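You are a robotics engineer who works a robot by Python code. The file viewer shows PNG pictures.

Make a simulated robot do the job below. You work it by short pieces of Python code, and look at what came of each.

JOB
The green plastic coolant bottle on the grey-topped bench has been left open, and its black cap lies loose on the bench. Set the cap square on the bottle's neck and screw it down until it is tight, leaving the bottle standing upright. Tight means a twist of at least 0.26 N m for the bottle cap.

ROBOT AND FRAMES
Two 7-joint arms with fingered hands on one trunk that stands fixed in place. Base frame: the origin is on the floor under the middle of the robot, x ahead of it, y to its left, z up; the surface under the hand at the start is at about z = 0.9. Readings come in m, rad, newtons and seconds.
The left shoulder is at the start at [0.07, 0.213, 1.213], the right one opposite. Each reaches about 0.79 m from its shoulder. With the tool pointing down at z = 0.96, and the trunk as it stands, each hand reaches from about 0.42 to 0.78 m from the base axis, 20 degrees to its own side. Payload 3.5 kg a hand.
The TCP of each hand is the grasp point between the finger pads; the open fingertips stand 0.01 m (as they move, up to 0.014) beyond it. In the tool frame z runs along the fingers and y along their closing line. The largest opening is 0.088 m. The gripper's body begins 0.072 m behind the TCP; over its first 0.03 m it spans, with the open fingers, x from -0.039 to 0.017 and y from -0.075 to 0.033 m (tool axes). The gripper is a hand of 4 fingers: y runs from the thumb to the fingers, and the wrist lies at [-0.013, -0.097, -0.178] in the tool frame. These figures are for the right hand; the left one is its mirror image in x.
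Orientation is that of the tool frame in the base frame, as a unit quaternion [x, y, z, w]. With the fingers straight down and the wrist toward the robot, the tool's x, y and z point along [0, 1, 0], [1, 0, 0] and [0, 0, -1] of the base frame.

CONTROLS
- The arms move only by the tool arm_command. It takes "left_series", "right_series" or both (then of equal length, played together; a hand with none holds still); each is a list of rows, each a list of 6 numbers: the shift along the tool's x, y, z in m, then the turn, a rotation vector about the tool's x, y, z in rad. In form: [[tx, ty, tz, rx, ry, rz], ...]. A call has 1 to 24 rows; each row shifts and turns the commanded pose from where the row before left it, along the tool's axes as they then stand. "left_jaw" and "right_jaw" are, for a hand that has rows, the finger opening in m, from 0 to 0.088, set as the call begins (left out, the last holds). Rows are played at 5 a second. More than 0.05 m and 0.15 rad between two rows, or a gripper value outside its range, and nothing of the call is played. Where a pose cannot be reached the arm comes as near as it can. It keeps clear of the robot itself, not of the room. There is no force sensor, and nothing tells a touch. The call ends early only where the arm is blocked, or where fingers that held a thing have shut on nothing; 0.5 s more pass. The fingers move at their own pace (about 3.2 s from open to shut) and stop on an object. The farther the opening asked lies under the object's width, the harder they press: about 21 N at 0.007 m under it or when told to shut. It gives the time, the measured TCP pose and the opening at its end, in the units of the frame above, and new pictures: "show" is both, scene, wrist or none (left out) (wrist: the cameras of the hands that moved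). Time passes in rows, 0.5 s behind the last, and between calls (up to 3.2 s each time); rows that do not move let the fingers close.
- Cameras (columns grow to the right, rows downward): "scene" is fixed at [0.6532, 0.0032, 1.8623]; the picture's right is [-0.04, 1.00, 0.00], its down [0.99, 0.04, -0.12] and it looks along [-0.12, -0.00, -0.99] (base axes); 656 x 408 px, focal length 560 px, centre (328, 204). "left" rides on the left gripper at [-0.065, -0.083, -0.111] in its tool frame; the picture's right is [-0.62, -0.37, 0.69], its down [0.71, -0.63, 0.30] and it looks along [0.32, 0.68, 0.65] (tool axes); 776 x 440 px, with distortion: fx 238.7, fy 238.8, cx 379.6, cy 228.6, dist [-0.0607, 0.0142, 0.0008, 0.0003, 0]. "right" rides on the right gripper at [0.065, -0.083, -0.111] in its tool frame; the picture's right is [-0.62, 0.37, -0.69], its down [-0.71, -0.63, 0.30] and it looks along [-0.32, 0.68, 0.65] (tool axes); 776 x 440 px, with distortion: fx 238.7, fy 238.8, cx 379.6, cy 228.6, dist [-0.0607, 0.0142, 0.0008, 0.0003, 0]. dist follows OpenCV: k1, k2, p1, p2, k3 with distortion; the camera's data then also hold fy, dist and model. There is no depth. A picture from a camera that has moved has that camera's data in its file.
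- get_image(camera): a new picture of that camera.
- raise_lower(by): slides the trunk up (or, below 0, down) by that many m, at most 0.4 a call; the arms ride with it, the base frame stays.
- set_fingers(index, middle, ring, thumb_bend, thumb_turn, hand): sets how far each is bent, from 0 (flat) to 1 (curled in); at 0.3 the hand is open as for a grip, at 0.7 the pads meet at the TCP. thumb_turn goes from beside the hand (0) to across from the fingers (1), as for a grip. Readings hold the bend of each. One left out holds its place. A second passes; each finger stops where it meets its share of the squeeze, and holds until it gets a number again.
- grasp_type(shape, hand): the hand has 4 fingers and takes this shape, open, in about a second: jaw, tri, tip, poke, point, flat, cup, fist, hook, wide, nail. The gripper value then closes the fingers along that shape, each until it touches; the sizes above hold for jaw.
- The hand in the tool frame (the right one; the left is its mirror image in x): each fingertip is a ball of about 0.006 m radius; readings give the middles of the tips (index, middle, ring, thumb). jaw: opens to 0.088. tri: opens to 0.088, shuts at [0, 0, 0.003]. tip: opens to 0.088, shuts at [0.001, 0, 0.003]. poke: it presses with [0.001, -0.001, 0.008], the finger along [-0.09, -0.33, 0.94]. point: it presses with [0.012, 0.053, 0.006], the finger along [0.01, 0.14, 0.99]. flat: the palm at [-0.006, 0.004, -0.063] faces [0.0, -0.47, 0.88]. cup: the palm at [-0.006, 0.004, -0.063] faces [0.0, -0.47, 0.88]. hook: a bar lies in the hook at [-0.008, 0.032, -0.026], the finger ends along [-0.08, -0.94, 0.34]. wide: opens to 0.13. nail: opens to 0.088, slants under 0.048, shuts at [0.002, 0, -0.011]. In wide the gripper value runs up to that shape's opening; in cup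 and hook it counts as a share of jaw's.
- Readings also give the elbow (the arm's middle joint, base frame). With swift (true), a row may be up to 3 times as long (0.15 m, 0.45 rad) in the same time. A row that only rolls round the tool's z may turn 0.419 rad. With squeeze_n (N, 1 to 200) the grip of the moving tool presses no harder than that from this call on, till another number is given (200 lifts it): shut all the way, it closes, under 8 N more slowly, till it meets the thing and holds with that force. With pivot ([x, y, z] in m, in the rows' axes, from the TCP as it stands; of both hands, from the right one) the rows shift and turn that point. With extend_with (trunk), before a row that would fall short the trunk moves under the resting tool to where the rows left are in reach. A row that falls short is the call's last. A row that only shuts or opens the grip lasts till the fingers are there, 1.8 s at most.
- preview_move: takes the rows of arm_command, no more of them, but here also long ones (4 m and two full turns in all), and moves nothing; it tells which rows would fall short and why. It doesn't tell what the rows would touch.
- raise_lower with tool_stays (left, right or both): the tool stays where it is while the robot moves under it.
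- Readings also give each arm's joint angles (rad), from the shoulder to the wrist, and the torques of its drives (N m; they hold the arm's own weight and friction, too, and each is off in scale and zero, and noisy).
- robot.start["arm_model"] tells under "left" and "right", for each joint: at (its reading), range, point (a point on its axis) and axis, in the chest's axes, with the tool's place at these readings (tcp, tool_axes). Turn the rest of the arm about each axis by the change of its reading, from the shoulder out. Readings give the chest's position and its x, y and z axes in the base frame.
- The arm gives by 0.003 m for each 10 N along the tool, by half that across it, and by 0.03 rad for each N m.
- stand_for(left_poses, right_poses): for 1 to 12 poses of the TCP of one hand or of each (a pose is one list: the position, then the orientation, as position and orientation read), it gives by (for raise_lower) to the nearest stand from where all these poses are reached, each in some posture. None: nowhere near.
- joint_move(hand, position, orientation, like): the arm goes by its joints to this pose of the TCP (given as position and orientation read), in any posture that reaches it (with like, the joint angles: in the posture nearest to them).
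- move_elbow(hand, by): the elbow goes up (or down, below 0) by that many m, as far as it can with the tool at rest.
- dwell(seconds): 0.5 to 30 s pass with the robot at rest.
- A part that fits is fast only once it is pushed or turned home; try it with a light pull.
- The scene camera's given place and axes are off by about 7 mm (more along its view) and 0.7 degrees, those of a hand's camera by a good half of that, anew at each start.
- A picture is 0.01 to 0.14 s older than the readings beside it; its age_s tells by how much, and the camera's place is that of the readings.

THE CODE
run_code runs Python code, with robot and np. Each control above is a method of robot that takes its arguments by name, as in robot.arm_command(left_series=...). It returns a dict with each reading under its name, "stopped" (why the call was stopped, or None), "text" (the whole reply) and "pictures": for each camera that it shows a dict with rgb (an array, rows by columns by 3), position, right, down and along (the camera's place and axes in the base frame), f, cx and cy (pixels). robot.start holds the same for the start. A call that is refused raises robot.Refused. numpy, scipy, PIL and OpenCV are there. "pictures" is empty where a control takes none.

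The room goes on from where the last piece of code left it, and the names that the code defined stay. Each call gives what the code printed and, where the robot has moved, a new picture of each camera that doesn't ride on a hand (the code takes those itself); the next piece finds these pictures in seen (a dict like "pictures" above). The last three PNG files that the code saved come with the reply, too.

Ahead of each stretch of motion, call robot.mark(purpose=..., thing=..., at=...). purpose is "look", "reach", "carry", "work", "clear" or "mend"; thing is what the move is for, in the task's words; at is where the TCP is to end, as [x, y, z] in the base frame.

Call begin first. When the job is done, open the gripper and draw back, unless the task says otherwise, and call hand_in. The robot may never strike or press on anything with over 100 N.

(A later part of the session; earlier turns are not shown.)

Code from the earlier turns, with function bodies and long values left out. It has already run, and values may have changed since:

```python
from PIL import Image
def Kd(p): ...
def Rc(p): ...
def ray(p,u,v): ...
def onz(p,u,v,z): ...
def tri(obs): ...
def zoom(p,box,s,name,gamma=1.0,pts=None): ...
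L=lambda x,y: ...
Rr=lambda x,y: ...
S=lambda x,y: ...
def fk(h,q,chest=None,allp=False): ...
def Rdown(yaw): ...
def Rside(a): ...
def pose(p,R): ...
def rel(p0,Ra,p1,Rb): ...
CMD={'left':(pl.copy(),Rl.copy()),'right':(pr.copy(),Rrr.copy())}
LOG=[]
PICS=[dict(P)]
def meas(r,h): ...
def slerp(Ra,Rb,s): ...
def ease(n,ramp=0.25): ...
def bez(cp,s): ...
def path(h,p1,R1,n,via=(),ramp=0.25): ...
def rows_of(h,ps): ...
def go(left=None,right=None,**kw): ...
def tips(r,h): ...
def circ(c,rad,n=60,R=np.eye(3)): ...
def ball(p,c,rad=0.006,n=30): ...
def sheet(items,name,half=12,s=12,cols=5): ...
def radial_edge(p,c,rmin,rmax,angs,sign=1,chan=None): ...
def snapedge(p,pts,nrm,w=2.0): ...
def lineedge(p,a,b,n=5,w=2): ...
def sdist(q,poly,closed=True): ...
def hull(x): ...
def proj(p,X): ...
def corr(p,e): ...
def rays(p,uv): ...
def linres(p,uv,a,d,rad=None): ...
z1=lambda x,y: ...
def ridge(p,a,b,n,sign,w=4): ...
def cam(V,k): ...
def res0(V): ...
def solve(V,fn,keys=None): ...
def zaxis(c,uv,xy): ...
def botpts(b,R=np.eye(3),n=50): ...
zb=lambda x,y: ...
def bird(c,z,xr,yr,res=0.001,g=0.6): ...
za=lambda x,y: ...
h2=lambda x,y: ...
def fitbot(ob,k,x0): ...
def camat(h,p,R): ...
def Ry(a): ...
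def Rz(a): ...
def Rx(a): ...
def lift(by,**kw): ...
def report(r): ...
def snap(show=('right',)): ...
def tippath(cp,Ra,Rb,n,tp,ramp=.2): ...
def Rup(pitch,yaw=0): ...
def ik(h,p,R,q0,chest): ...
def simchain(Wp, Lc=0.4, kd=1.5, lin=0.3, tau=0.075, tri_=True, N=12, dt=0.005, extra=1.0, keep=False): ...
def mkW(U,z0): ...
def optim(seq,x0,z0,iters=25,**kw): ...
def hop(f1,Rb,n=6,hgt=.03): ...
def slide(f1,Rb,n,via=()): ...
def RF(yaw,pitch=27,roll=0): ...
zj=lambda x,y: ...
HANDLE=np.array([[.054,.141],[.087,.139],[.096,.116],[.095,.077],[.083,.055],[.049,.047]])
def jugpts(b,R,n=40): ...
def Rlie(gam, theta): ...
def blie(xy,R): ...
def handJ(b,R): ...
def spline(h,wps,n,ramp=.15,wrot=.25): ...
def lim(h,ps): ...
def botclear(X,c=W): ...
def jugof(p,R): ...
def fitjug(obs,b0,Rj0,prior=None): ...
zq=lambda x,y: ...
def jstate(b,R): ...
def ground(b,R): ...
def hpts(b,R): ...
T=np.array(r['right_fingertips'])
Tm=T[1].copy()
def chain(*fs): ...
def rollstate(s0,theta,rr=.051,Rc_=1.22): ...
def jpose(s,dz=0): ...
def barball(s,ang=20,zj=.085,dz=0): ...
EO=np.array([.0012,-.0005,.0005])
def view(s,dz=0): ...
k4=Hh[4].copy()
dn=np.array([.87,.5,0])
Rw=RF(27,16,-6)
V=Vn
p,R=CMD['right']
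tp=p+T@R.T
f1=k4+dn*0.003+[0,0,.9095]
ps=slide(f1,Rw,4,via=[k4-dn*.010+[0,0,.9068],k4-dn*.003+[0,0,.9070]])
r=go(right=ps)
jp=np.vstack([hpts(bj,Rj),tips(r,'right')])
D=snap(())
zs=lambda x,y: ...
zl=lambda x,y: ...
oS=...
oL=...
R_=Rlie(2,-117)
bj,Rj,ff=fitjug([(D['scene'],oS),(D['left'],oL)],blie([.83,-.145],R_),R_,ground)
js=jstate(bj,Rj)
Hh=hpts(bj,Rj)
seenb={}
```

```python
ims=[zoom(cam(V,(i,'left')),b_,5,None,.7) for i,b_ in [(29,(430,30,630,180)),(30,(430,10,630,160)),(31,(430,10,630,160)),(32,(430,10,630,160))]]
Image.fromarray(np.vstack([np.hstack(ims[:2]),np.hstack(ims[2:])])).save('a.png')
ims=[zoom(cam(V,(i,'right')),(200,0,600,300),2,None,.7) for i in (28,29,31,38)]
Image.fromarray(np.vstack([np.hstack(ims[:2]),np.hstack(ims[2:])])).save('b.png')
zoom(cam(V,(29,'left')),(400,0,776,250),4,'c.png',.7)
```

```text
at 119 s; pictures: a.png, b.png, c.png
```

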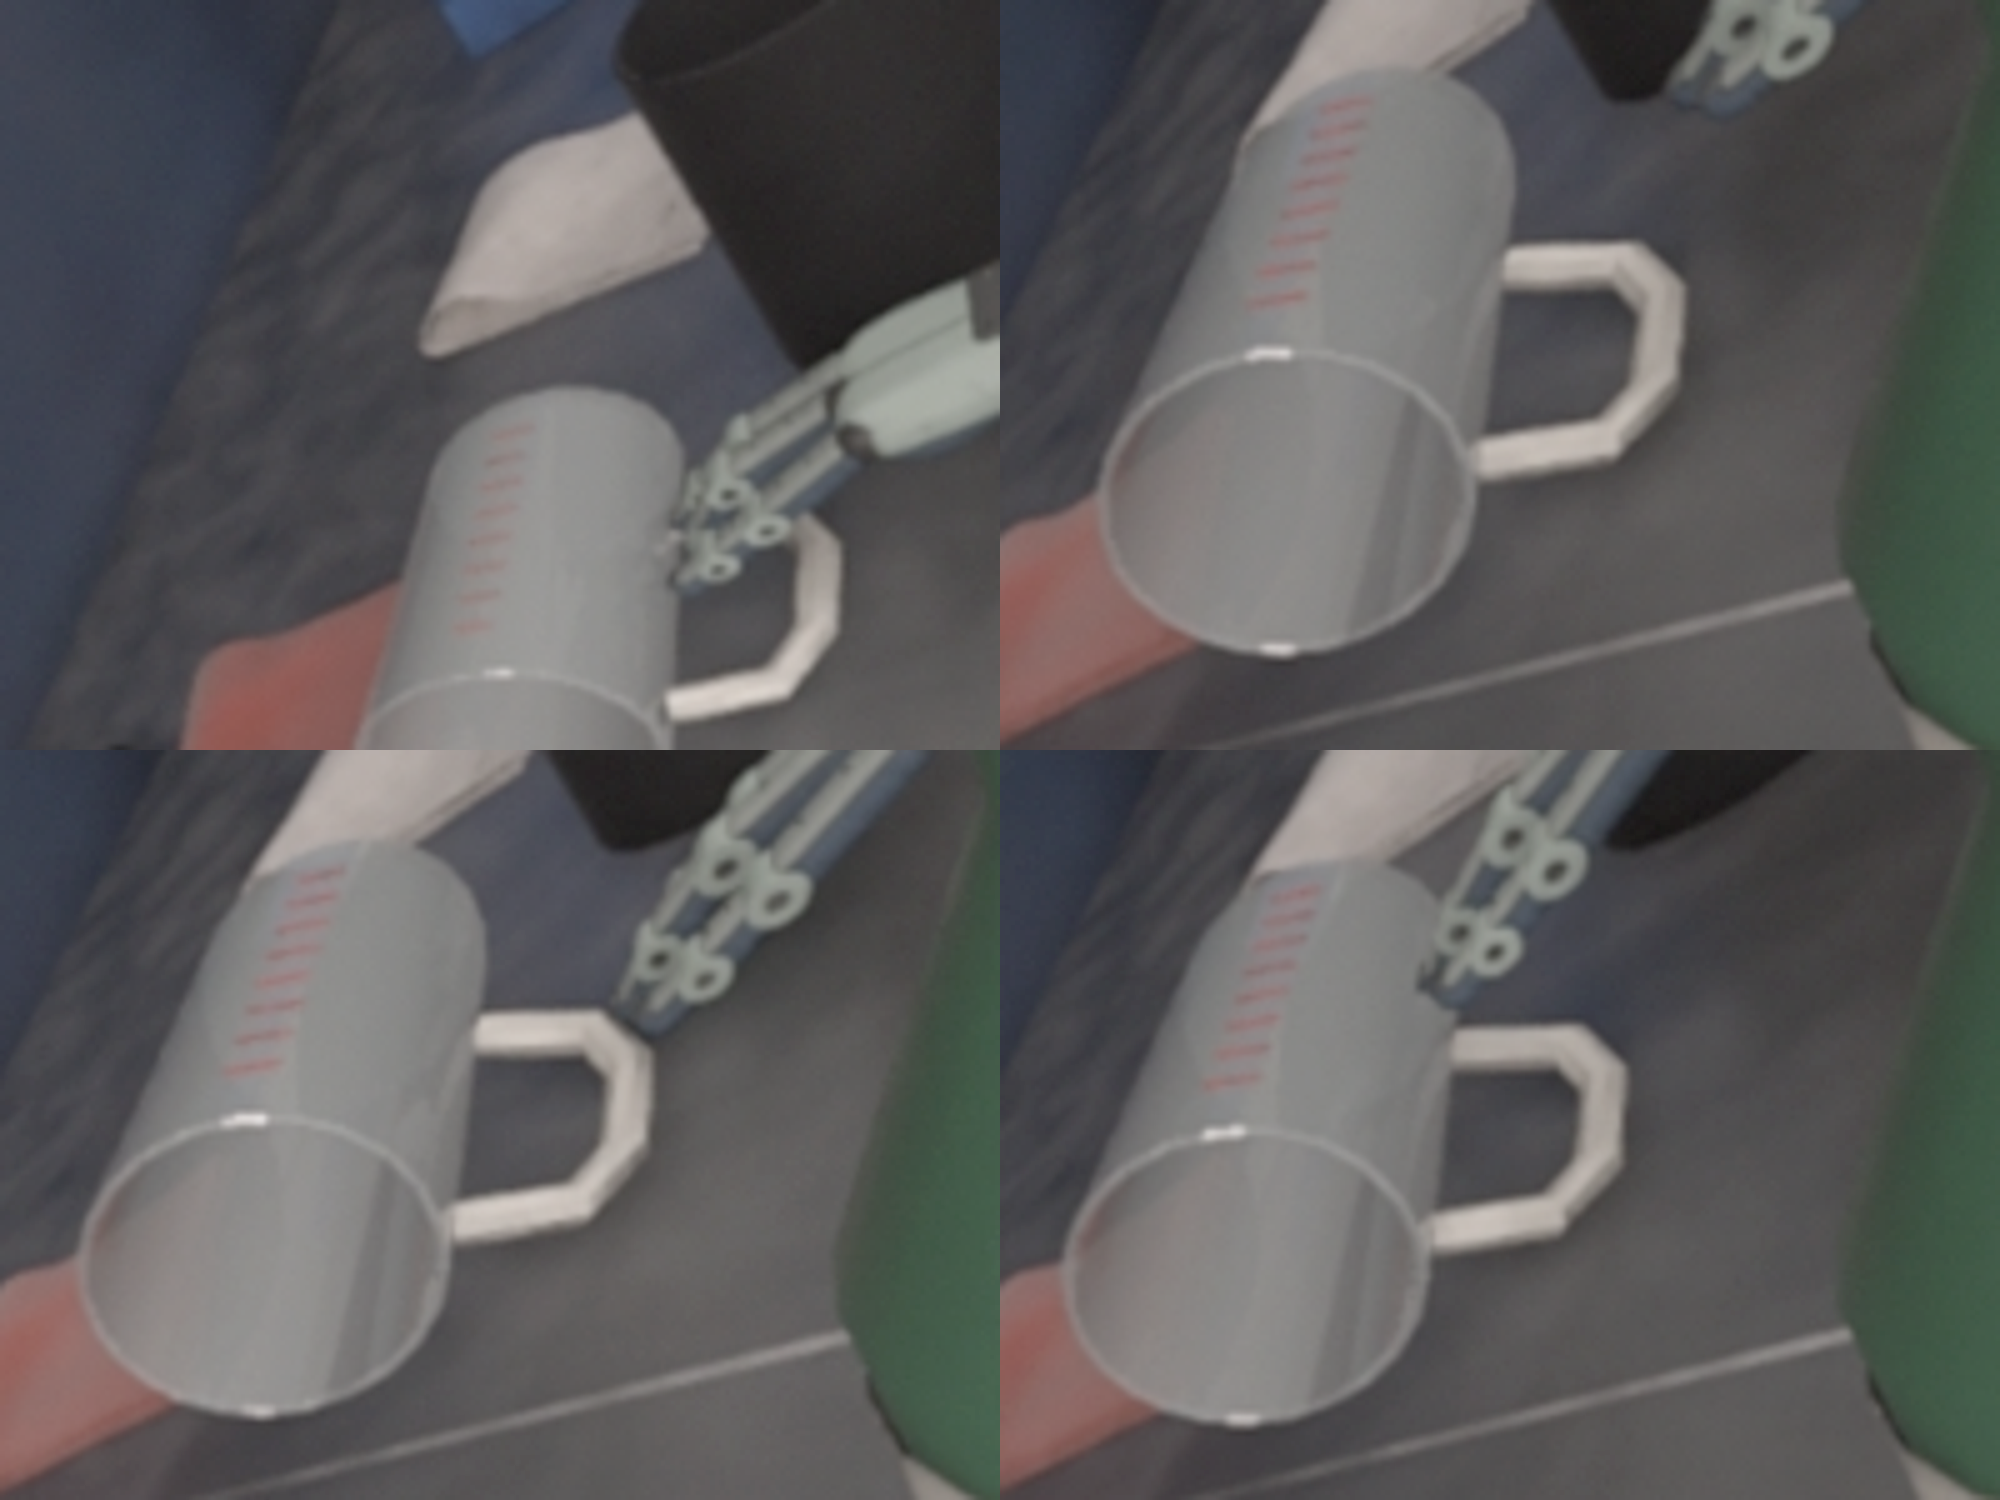

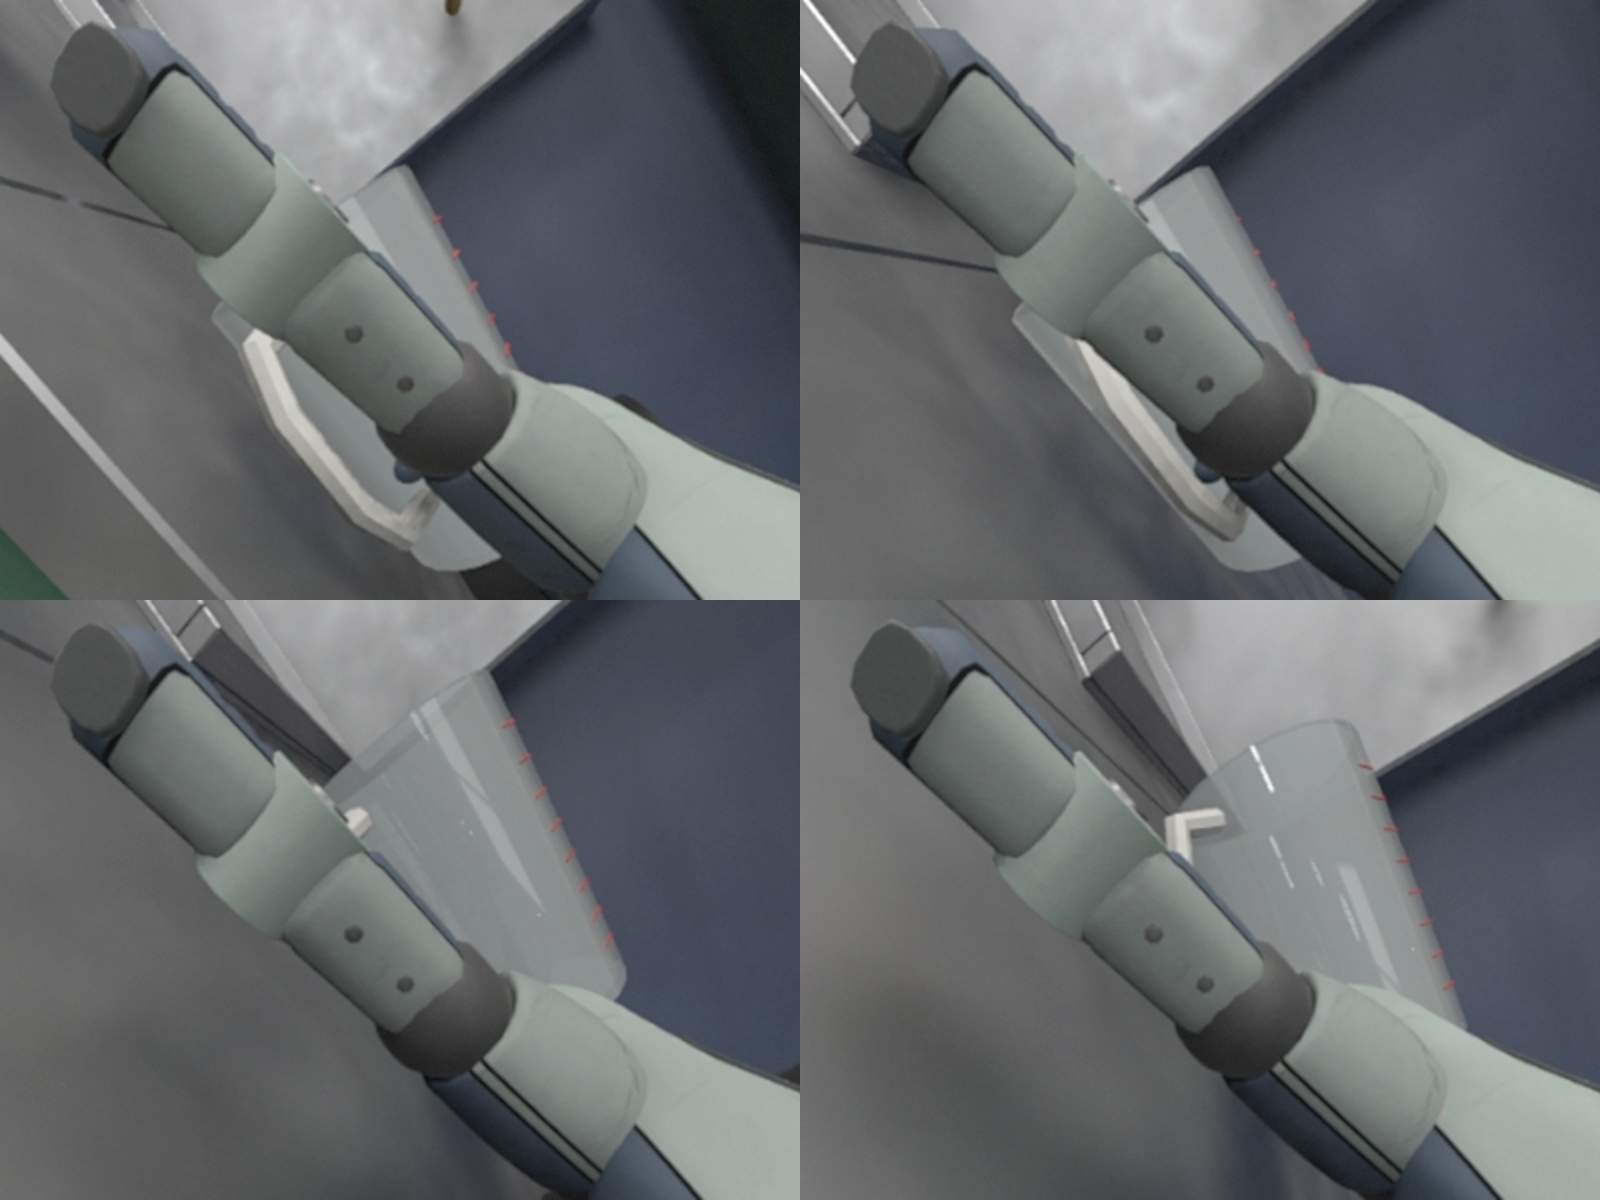

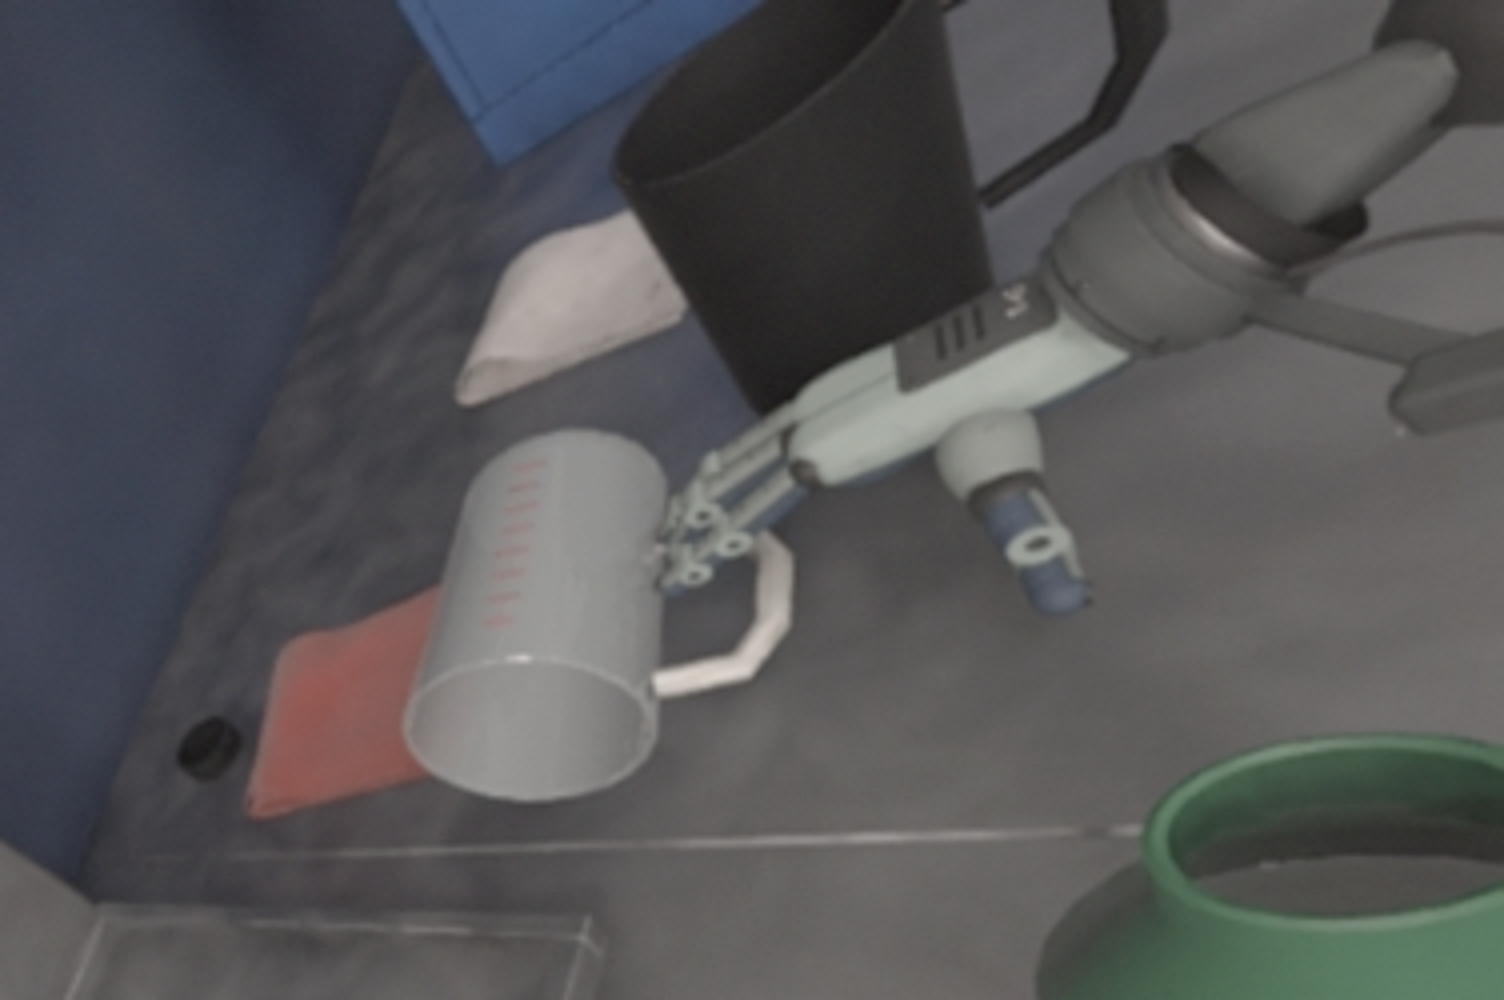

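```python
ims=[]
for i in (35,38):
    c=cam(V,(i,'right')); ims.append(zoom(c,(370,90,430,150),12,None,.7))
Image.fromarray(np.hstack(ims)).save('a.png')
ims=[zoom(cam(V,(i,'left')),(495,55,565,125),12,None,.7) for i in (35,38)]
Image.fromarray(np.hstack(ims)).save('b.png')
ims=[zoom(cam(V,(i,'scene')),(185,300,275,365),10,None,.8) for i in (35,38)]
Image.fromarray(np.hstack(ims)).save('c.png')
```

```text
at 119 s; pictures: a.png, b.png, c.png
```

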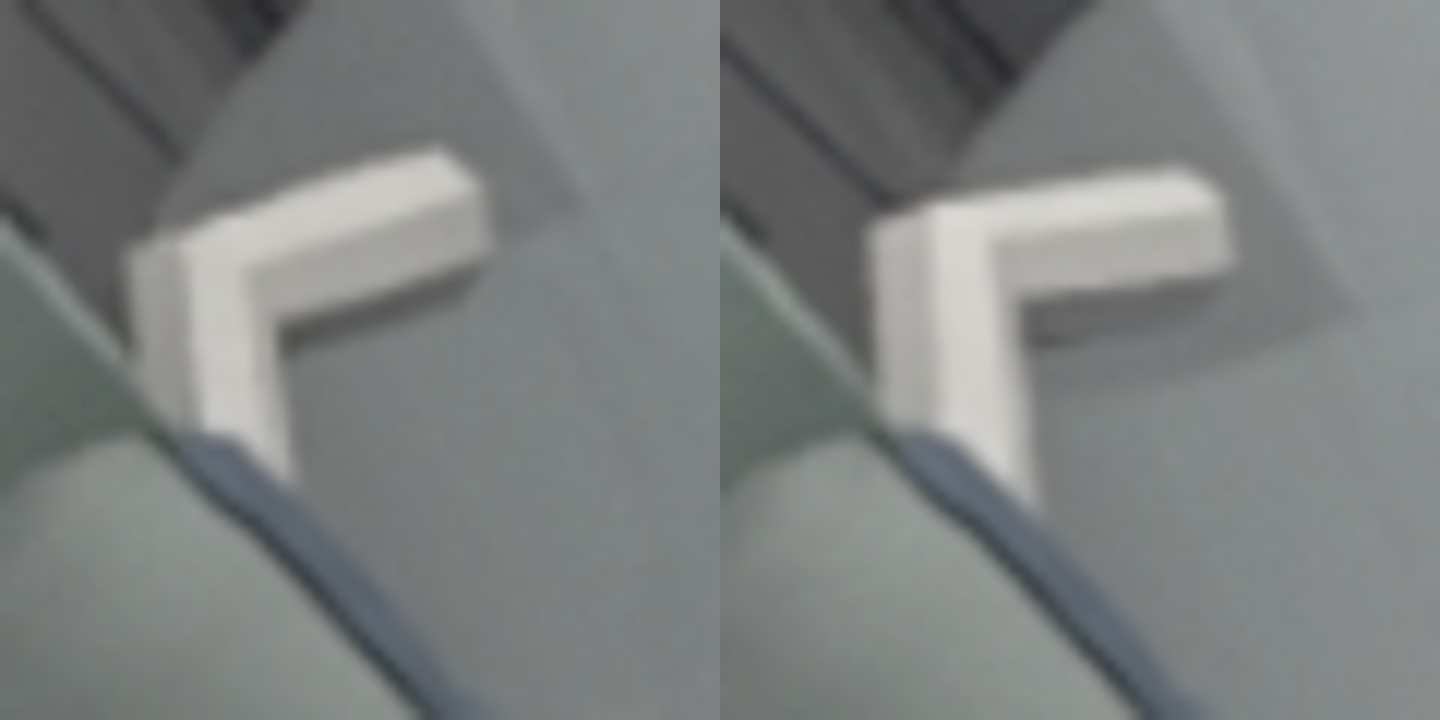

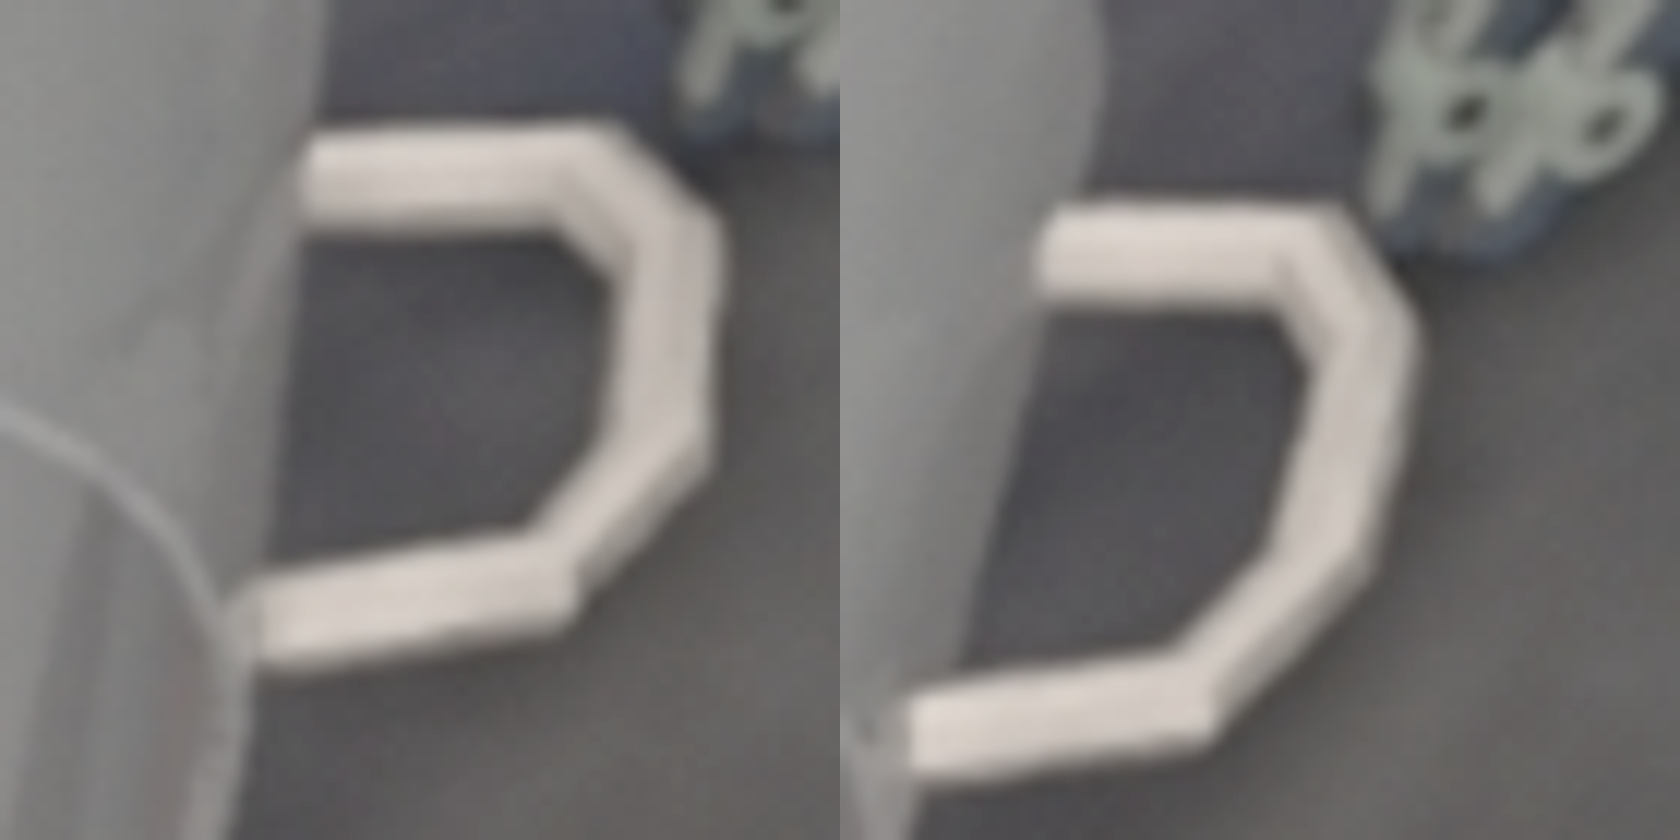

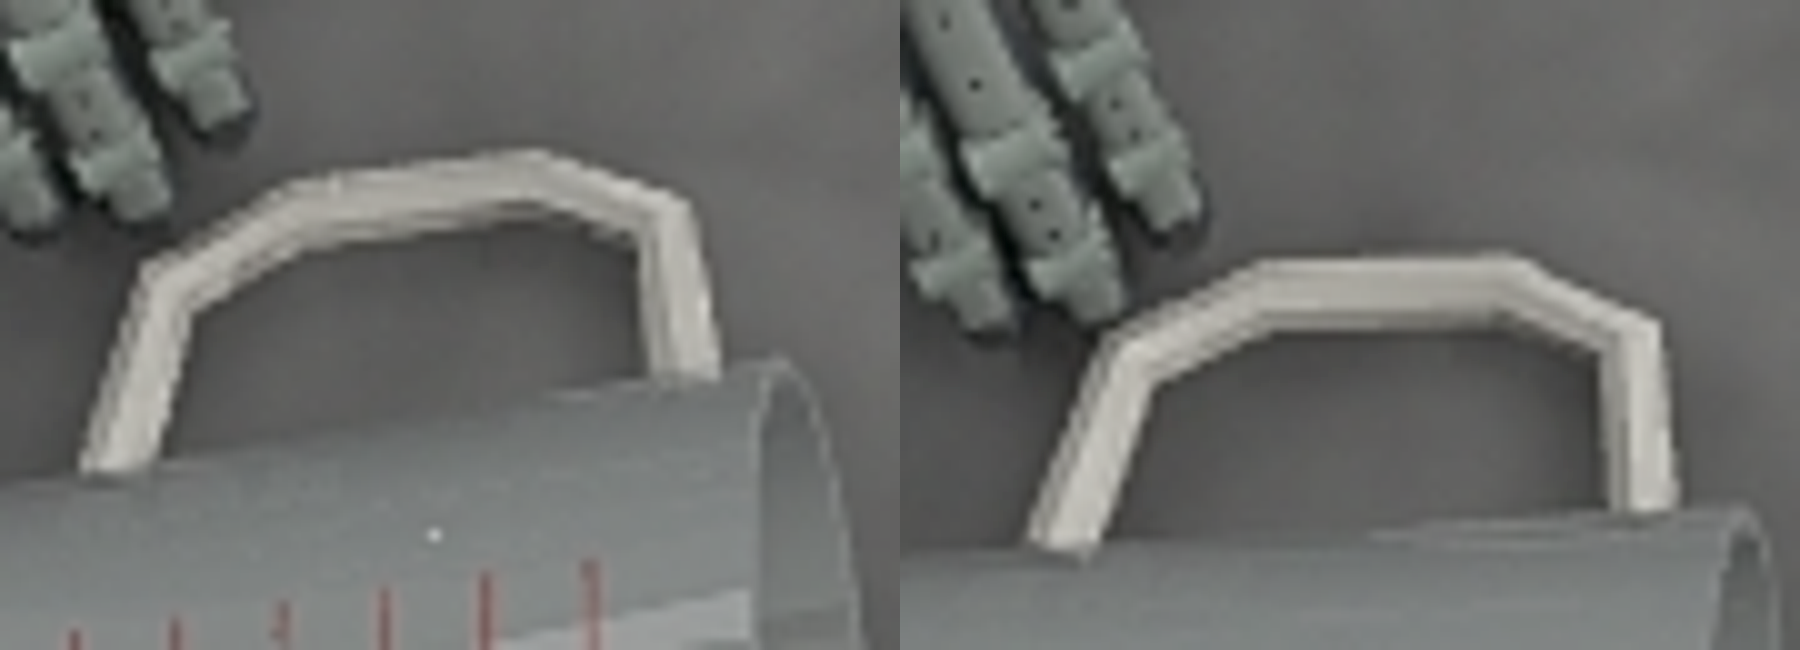

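```python
for i,(a_,b_,c_) in {35:((200,280),(555,585),(668,222)),38:((225+0,250),(1195-840,695),(1632-900,338))}.items():
    print(i,tri([(cam(V,(i,'right')),370+a_[0]/12,90+a_[1]/12),(cam(V,(i,'left')),495+b_[0]/12,55+b_[1]/12),(cam(V,(i,'scene')),185+c_[0]/10,300+c_[1]/10)]))
for i,(b_,c_) in {35:((585,165),(168,290)),38:((1305-840,245),(1135-900,360))}.items():
    print(i,tri([(cam(V,(i,'left')),495+b_[0]/12,55+b_[1]/12),(cam(V,(i,'scene')),185+c_[0]/10,300+c_[1]/10)]))
# finger joints
p,R=meas(LOG[-1],'right'); cL=cam(V,(38,'left')); cS=cam(V,(38,'scene'))
for nm,uv,xt in [('iPIP',(1122,235),.0145),('iDIP',(1035,360),.0135),('mPIP',(1018,210),-.002),('mDIP',(937,355),-.003)]:
    o=np.array(cL['position']); d=onz(cL,*zl(*uv),.9)-o; ot=R.T@(o-p); dt=R.T@d; print(nm,ot+dt*(xt-ot[0])/dt[0])
```

```text
35 (array([ 0.7422, -0.1123,  0.9135]), [np.float64(0.0007986391093208764), np.float64(0.0007661546531029349), np.float64(0.000656924995551337)])
38 (array([ 0.7606, -0.1   ,  0.9173]), [np.float64(0.0015209068608278762), np.float64(0.001184587620204096), np.float64(0.0005183567433633354)])
35 (array([ 0.7564, -0.1952,  0.9137]), [np.float64(0.0004632332771992222), np.float64(0.00046323327719915915)])
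38 (array([ 0.7668, -0.1825,  0.9183]), [np.float64(0.0006028276731214004), np.float64(0.0006028276731213909)])
iPIP [ 0.0145  0.0486 -0.0387]
iDIP [ 0.0135  0.0622 -0.023 ]
mPIP [-0.002   0.0589 -0.0426]
mDIP [-0.003   0.0732 -0.0225]
at 119 s; pictures: none, as the robot has not moved
```

```python
Sn=rollstate(((.8410,-.1387),3.5,-113.2),-117); b_,R_=jpose(Sn)
bar=b_+R_@[.0955,0,.0965]; print(Sn,bar)
Tir=(T[0]+T[2])/2
Rq=RF(3.6+1.3-2.5,14,1.5); print((T[:3]-Tir)@Rq.T@Rz(4.9))
tgt=bar+Rz(3.6)[:,0]*.0015; tgt[2]=.9195
fm=tgt+Rq@(Tm-Tir)+[0,-.001,0]
f0=CMD['right'][0]+CMD['right'][1]@Tm
ps=slide(fm,Rq,8,via=[f0-dn*.018,f0-dn*.02+[0,.015,.03],fm+[-.008,-.01,.03],fm+[0,0,.015]])
for p,R in ps: print(np.round(p+T[:3]@R.T,4).tolist())
print(lim('right',ps)); print(np.round(ps[-1][0]+Rq@T[3],3),np.round(ps[-1][0]+Rq@[.065,-.083,-.111],3))
print(hpts(b_,R_))
```

```text
((np.float64(0.837624150352475), np.float64(-0.13891117348630685)), np.float64(3.6588524590163933), -117) [ 0.7526 -0.142   0.9082]
[[ 0.      0.0166  0.0002]
 [ 0.0071 -0.0003 -0.004 ]
 [-0.     -0.0166 -0.0002]]
[[0.7411, -0.1832, 0.9121], [0.7556, -0.1949, 0.9102], [0.7567, -0.2122, 0.9158]]
[[0.7348, -0.1801, 0.9211], [0.7485, -0.1926, 0.9189], [0.7486, -0.2101, 0.9242]]
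[[0.7347, -0.1699, 0.9304], [0.7476, -0.1833, 0.9278], [0.7465, -0.2008, 0.9329]]
[[0.7377, -0.1576, 0.9363], [0.7496, -0.1717, 0.9333], [0.7475, -0.1892, 0.9381]]
[[0.7425, -0.1445, 0.938], [0.7534, -0.1593, 0.9346], [0.7501, -0.1767, 0.939]]
[[0.7481, -0.1328, 0.9336], [0.758, -0.1483, 0.9298], [0.7536, -0.1655, 0.934]]
[[0.7521, -0.1269, 0.9236], [0.761, -0.1429, 0.9195], [0.7556, -0.1599, 0.9234]]
[[0.7526, -0.1264, 0.9197], [0.7612, -0.1426, 0.9155], [0.7555, -0.1594, 0.9193]]
(np.float64(0.018), np.float64(0.069))
[ 0.628 -0.05   0.954] [ 0.575 -0.078  0.978]
[[ 0.7867 -0.0961  0.9289]
 [ 0.7574 -0.0993  0.9138]
 [ 0.7509 -0.1226  0.9088]
 [ 0.7542 -0.1615  0.9076]
 [ 0.7663 -0.1829  0.9121]
 [ 0.7971 -0.1896  0.9272]]
at 119 s; pictures: none, as the robot has not moved
```

```python
robot.mark(purpose='mend',thing='clear jug, to fetch the black cap',at=ps[-1][0].tolist())
r=go(right=ps); print(tips(r,'right'))
def view2(s,r,dz=0):
    D=snap(()); jp=np.vstack([jugpts(*jpose(s,dz)),tips(r,'right')[:3]])
    zoom(D['scene'],(150,290,290,408),8,'b.png',.8,proj(D['scene'],jp)); zoom(D['left'],(420,20,600,160),8,'a.png',.7,proj(D['left'],jp)); return D
D=view2(Sn,r)
```

```text
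t 120.8 stopped None chest [0.0043, 0.0001, 1.023]
right [ 0.6859 -0.1339  0.8903] err mm [0.9 1.8 1.4] rot [ 0.0005 -0.0057 -0.0031] w 0.1357 bend [0.07, 0.07, 0.08, 0.05, 0.02]
   tips [[0.0072, 0.0734, -0.0133], [-0.0087, 0.0811, -0.0093], [-0.0259, 0.0749, -0.0134], [0.0892, -0.0362, -0.0736]]
   q [2.173, 0.293, 0.716, 1.417, 0.565, 0.14, -0.41] tau [13.49, 0.18, 4.02, -3.06, -0.46, 0.28, -0.02]
[[ 0.7534 -0.1249  0.9215]
 [ 0.7625 -0.1404  0.9191]
 [ 0.7561 -0.1579  0.9211]
 [ 0.6292 -0.0485  0.955 ]]
at 121 s; pictures: scene, b.png, a.png
```

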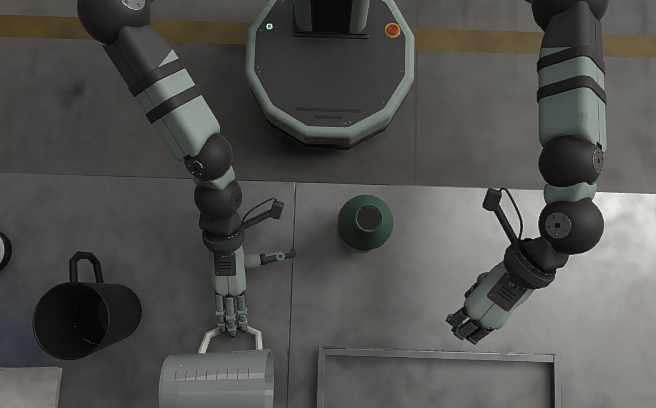

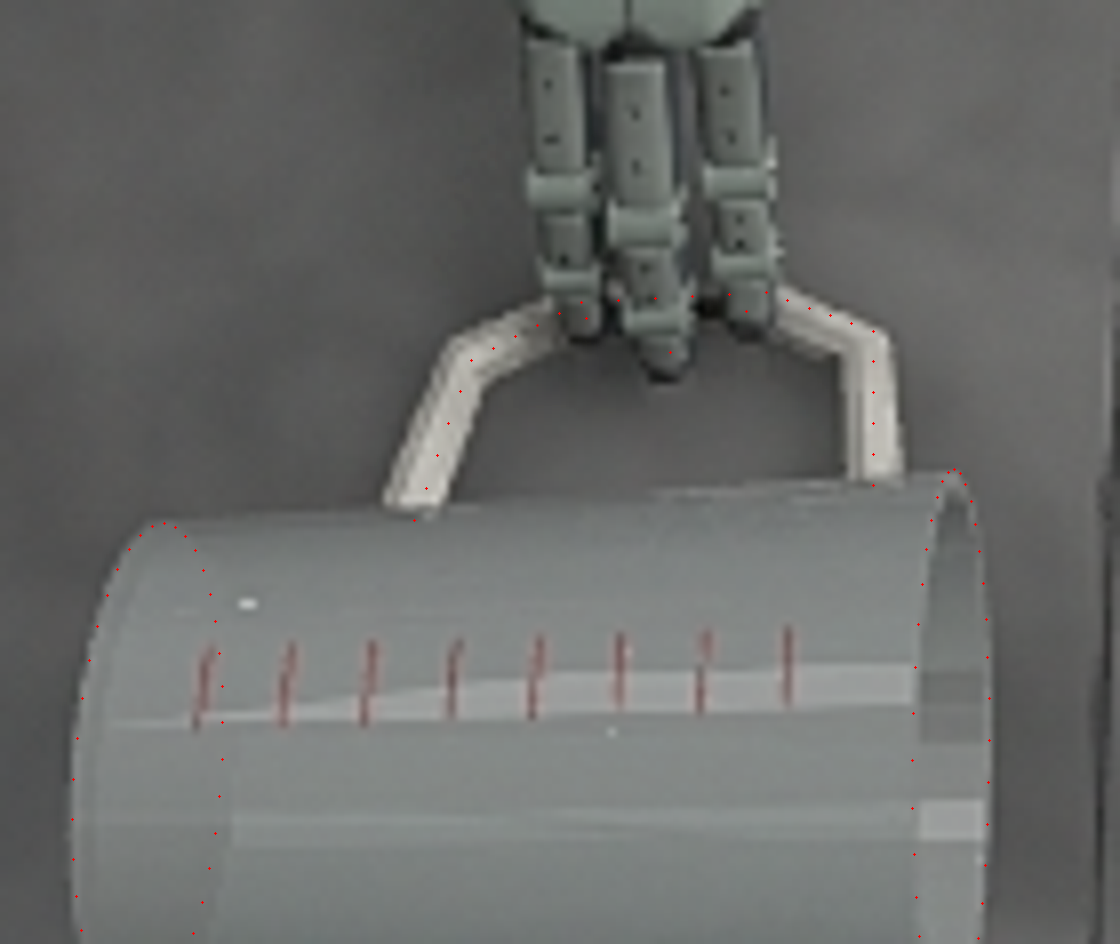

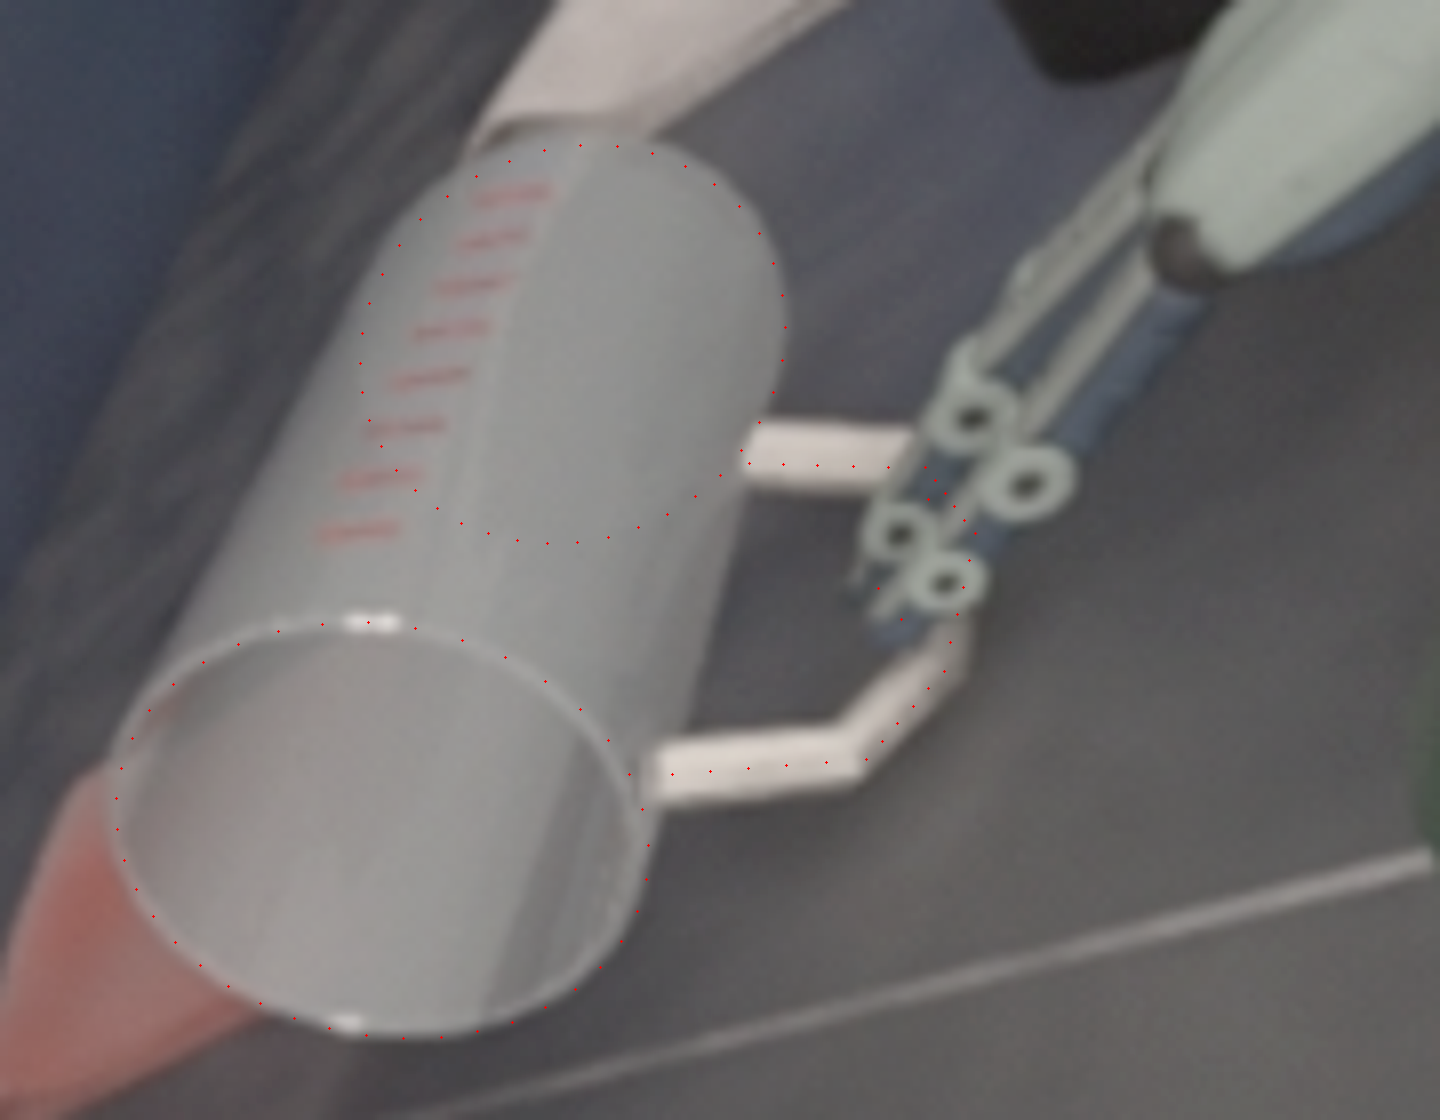

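```python
def carry_tf(Sa,Sb,p,R):
    Q=Rz(Sb[1]-Sa[1]); a=np.r_[Sa[0],0]; b=np.r_[Sb[0],0]; return b+Q@(p-a),Q@R
St=((.8105,-.1445),6.3,-117)
p1,R1=carry_tf(Sn,St,*CMD['right']); p1=p1+[0,0,-.0006]
ps=path('right',p1,R1,6)
r=go(right=ps); print(tips(r,'right'))
D=view2(St,r)
```

```text
t 122.7 stopped None chest [0.0043, 0.0001, 1.023]
right [ 0.66   -0.1461  0.8897] err mm [2.1 2.2 1.4] rot [-0.0003 -0.0107 -0.0052] w 0.1358 bend [0.06, 0.07, 0.08, 0.05, 0.02]
   tips [[0.0072, 0.0734, -0.0133], [-0.0066, 0.0809, -0.0086], [-0.0259, 0.0749, -0.0134], [0.0892, -0.0362, -0.0736]]
   q [2.234, 0.386, 0.693, 1.583, 0.527, 0.199, -0.44] tau [12.85, -0.48, 4.27, -2.36, -0.45, -0.16, -0.03]
[[ 0.7269 -0.1341  0.9213]
 [ 0.7365 -0.1471  0.9183]
 [ 0.7311 -0.167   0.9209]
 [ 0.5993 -0.0632  0.954 ]]
at 123 s; pictures: scene, b.png, a.png
```

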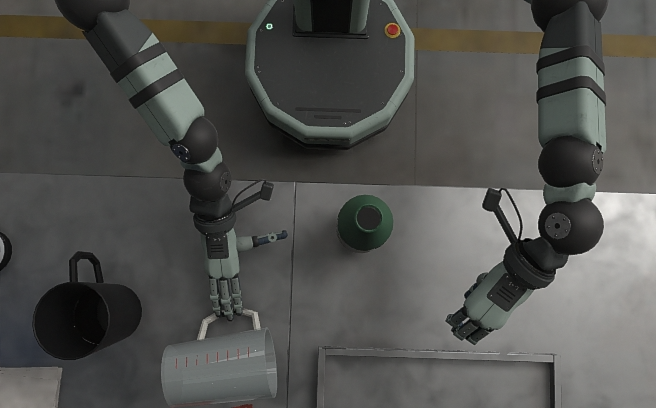

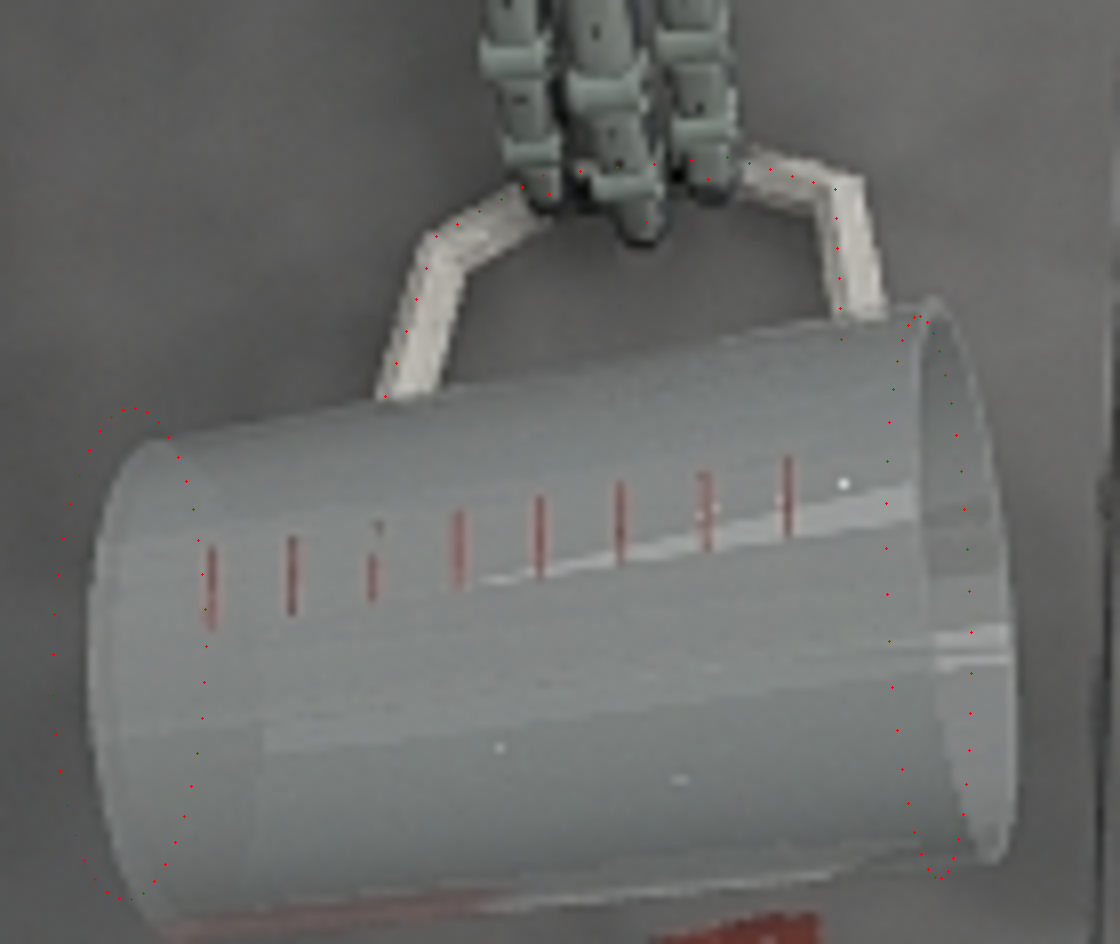

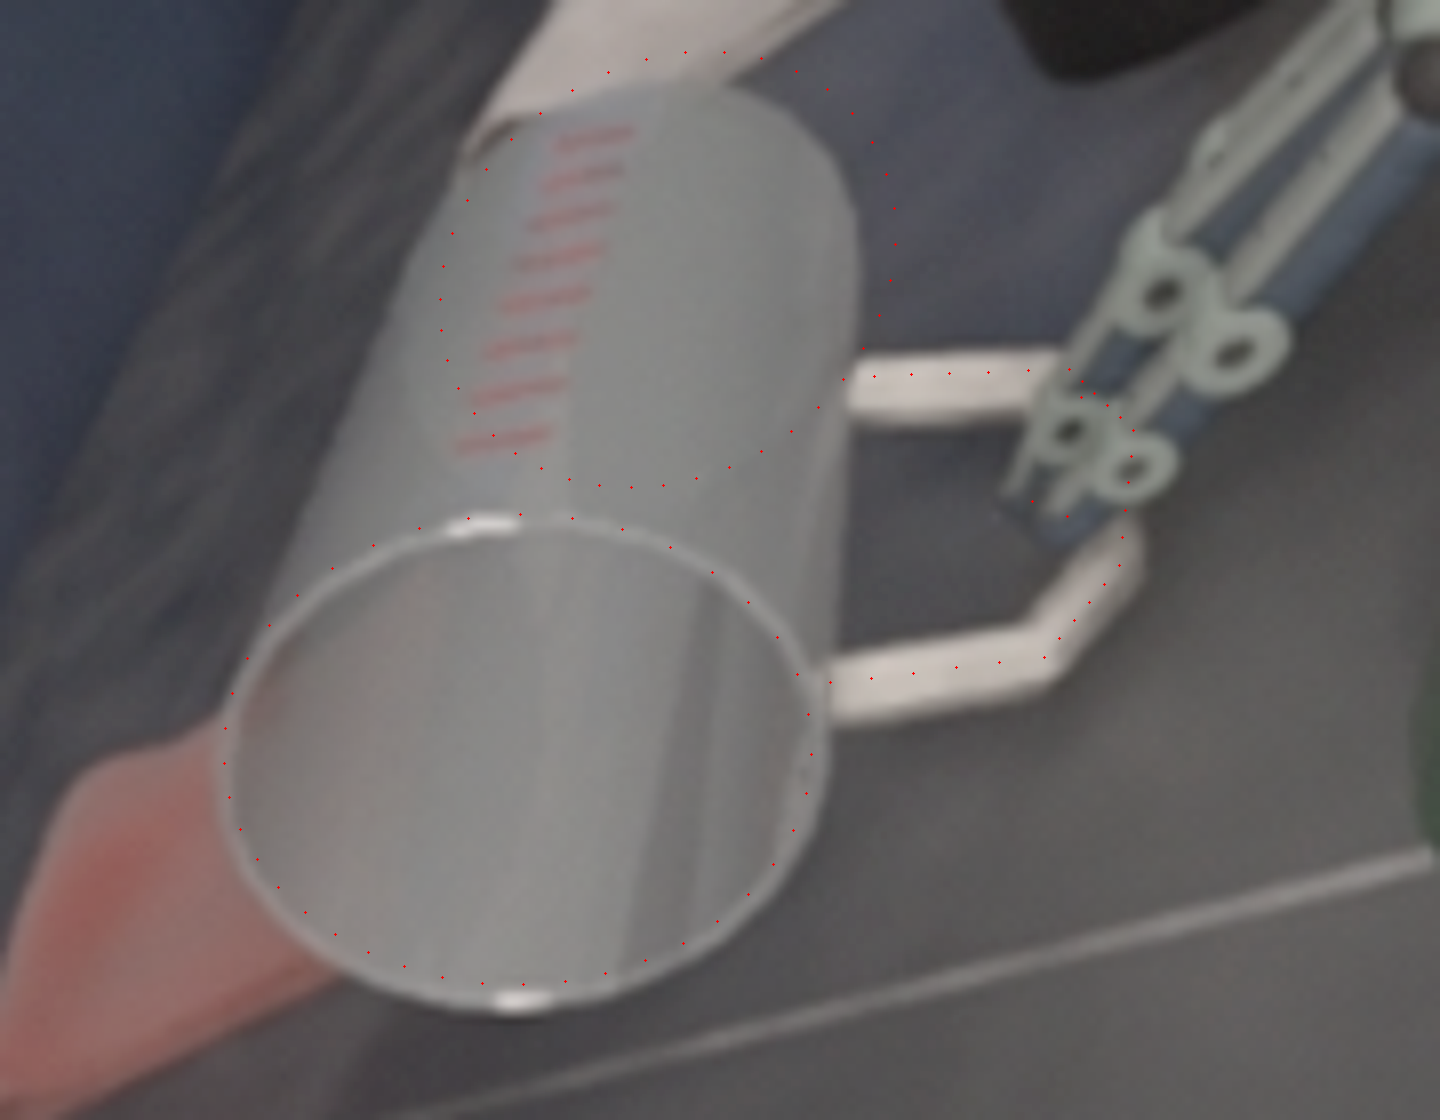

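```python
zs=lambda x,y:(150+x/8,290+y/8); zl=lambda x,y:(420+x/8,20+y/8)
oS=dict(top=[zs(*q) for q in [(935,300),(918,400),(925,560),(955,780),(992,860),(1013,700),(990,480)]],bot=[zs(*q) for q in [(150,442),(105,520),(90,650),(105,810),(150,920)]],h={1:zs(843,195),4:zs(445,255)})
oL=dict(top=[zl(*q) for q in [(222,750),(280,610),(480,525),(660,540),(800,660),(815,810),(700,955),(525,1000),(330,940)]],h={1:zl(1040,655)})
bj,Rj,ff=fitjug([(D['scene'],oS),(D['left'],oL)],*jpose(St),ground);js=jstate(bj,Rj);print(js,np.round(ff,1))
def S_of(js): return (tuple(js['loop'][:2]),js['gam'],js['theta'])
def final(S):
    s=rollstate(S,113); b,R=jpose(s); return rollstate(S,0)[0][0],s,b+R@[.0655,0,.096]
print(final(S_of(js)))
print('rag corner',onz(D['scene'],*zs(818,915),.904),onz(D['scene'],*zs(660,940),.904))
for g in (5,6,7,8): print(g,final(((.815,-.138),g,-117)))
```

```text
{'loop': array([ 0.8107, -0.1376,  0.9518]), 'gam': np.float64(9.8), 'tilt': np.float64(2.5), 'theta': np.float64(-117.2), 'low': np.float64(0.9006)} [ 0.  -0.8 -1.  -0.5  0.3  0.2 -0.2 -0.1 -0.4 -0.3 -0.1  0.2  0.1 -0.9
  0.2 -0.1  0.2  1.9  0.2  0.4 -0.  -0.1  0.1 -0.9 -2.   0.7  0.4  0.3
  0.8]
(np.float64(0.9141645500741103), ((np.float64(1.014829017097944), np.float64(-0.1197825152838609)), np.float64(0.1768852459016408), 113), array([ 1.0751, -0.1185,  0.9259]))
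rag corner [ 0.8777 -0.1059  0.904 ] [ 0.8837 -0.1384  0.904 ]
5 (np.float64(0.9190403058904003), ((np.float64(1.0197259643057834), np.float64(-0.1373117282239709)), np.float64(-4.614754098360654), 113), array([ 1.0799, -0.1411,  0.9259]))
6 (np.float64(0.9189434517509723), ((np.float64(1.0196827715510326), np.float64(-0.13373887231376677)), np.float64(-3.6147540983606543), 113), array([ 1.0799, -0.1365,  0.9259]))
7 (np.float64(0.9188149354292181), ((np.float64(1.0195772304412607), np.float64(-0.13016731438433435)), np.float64(-2.6147540983606543), 113), array([ 1.0799, -0.1318,  0.9259]))
8 (np.float64(0.9186547960724543), ((np.float64(1.0194093731253124), np.float64(-0.12659814236681738)), np.float64(-1.6147540983606543), 113), array([ 1.0797, -0.1272,  0.9259]))
at 123 s; pictures: none, as the robot has not moved
```

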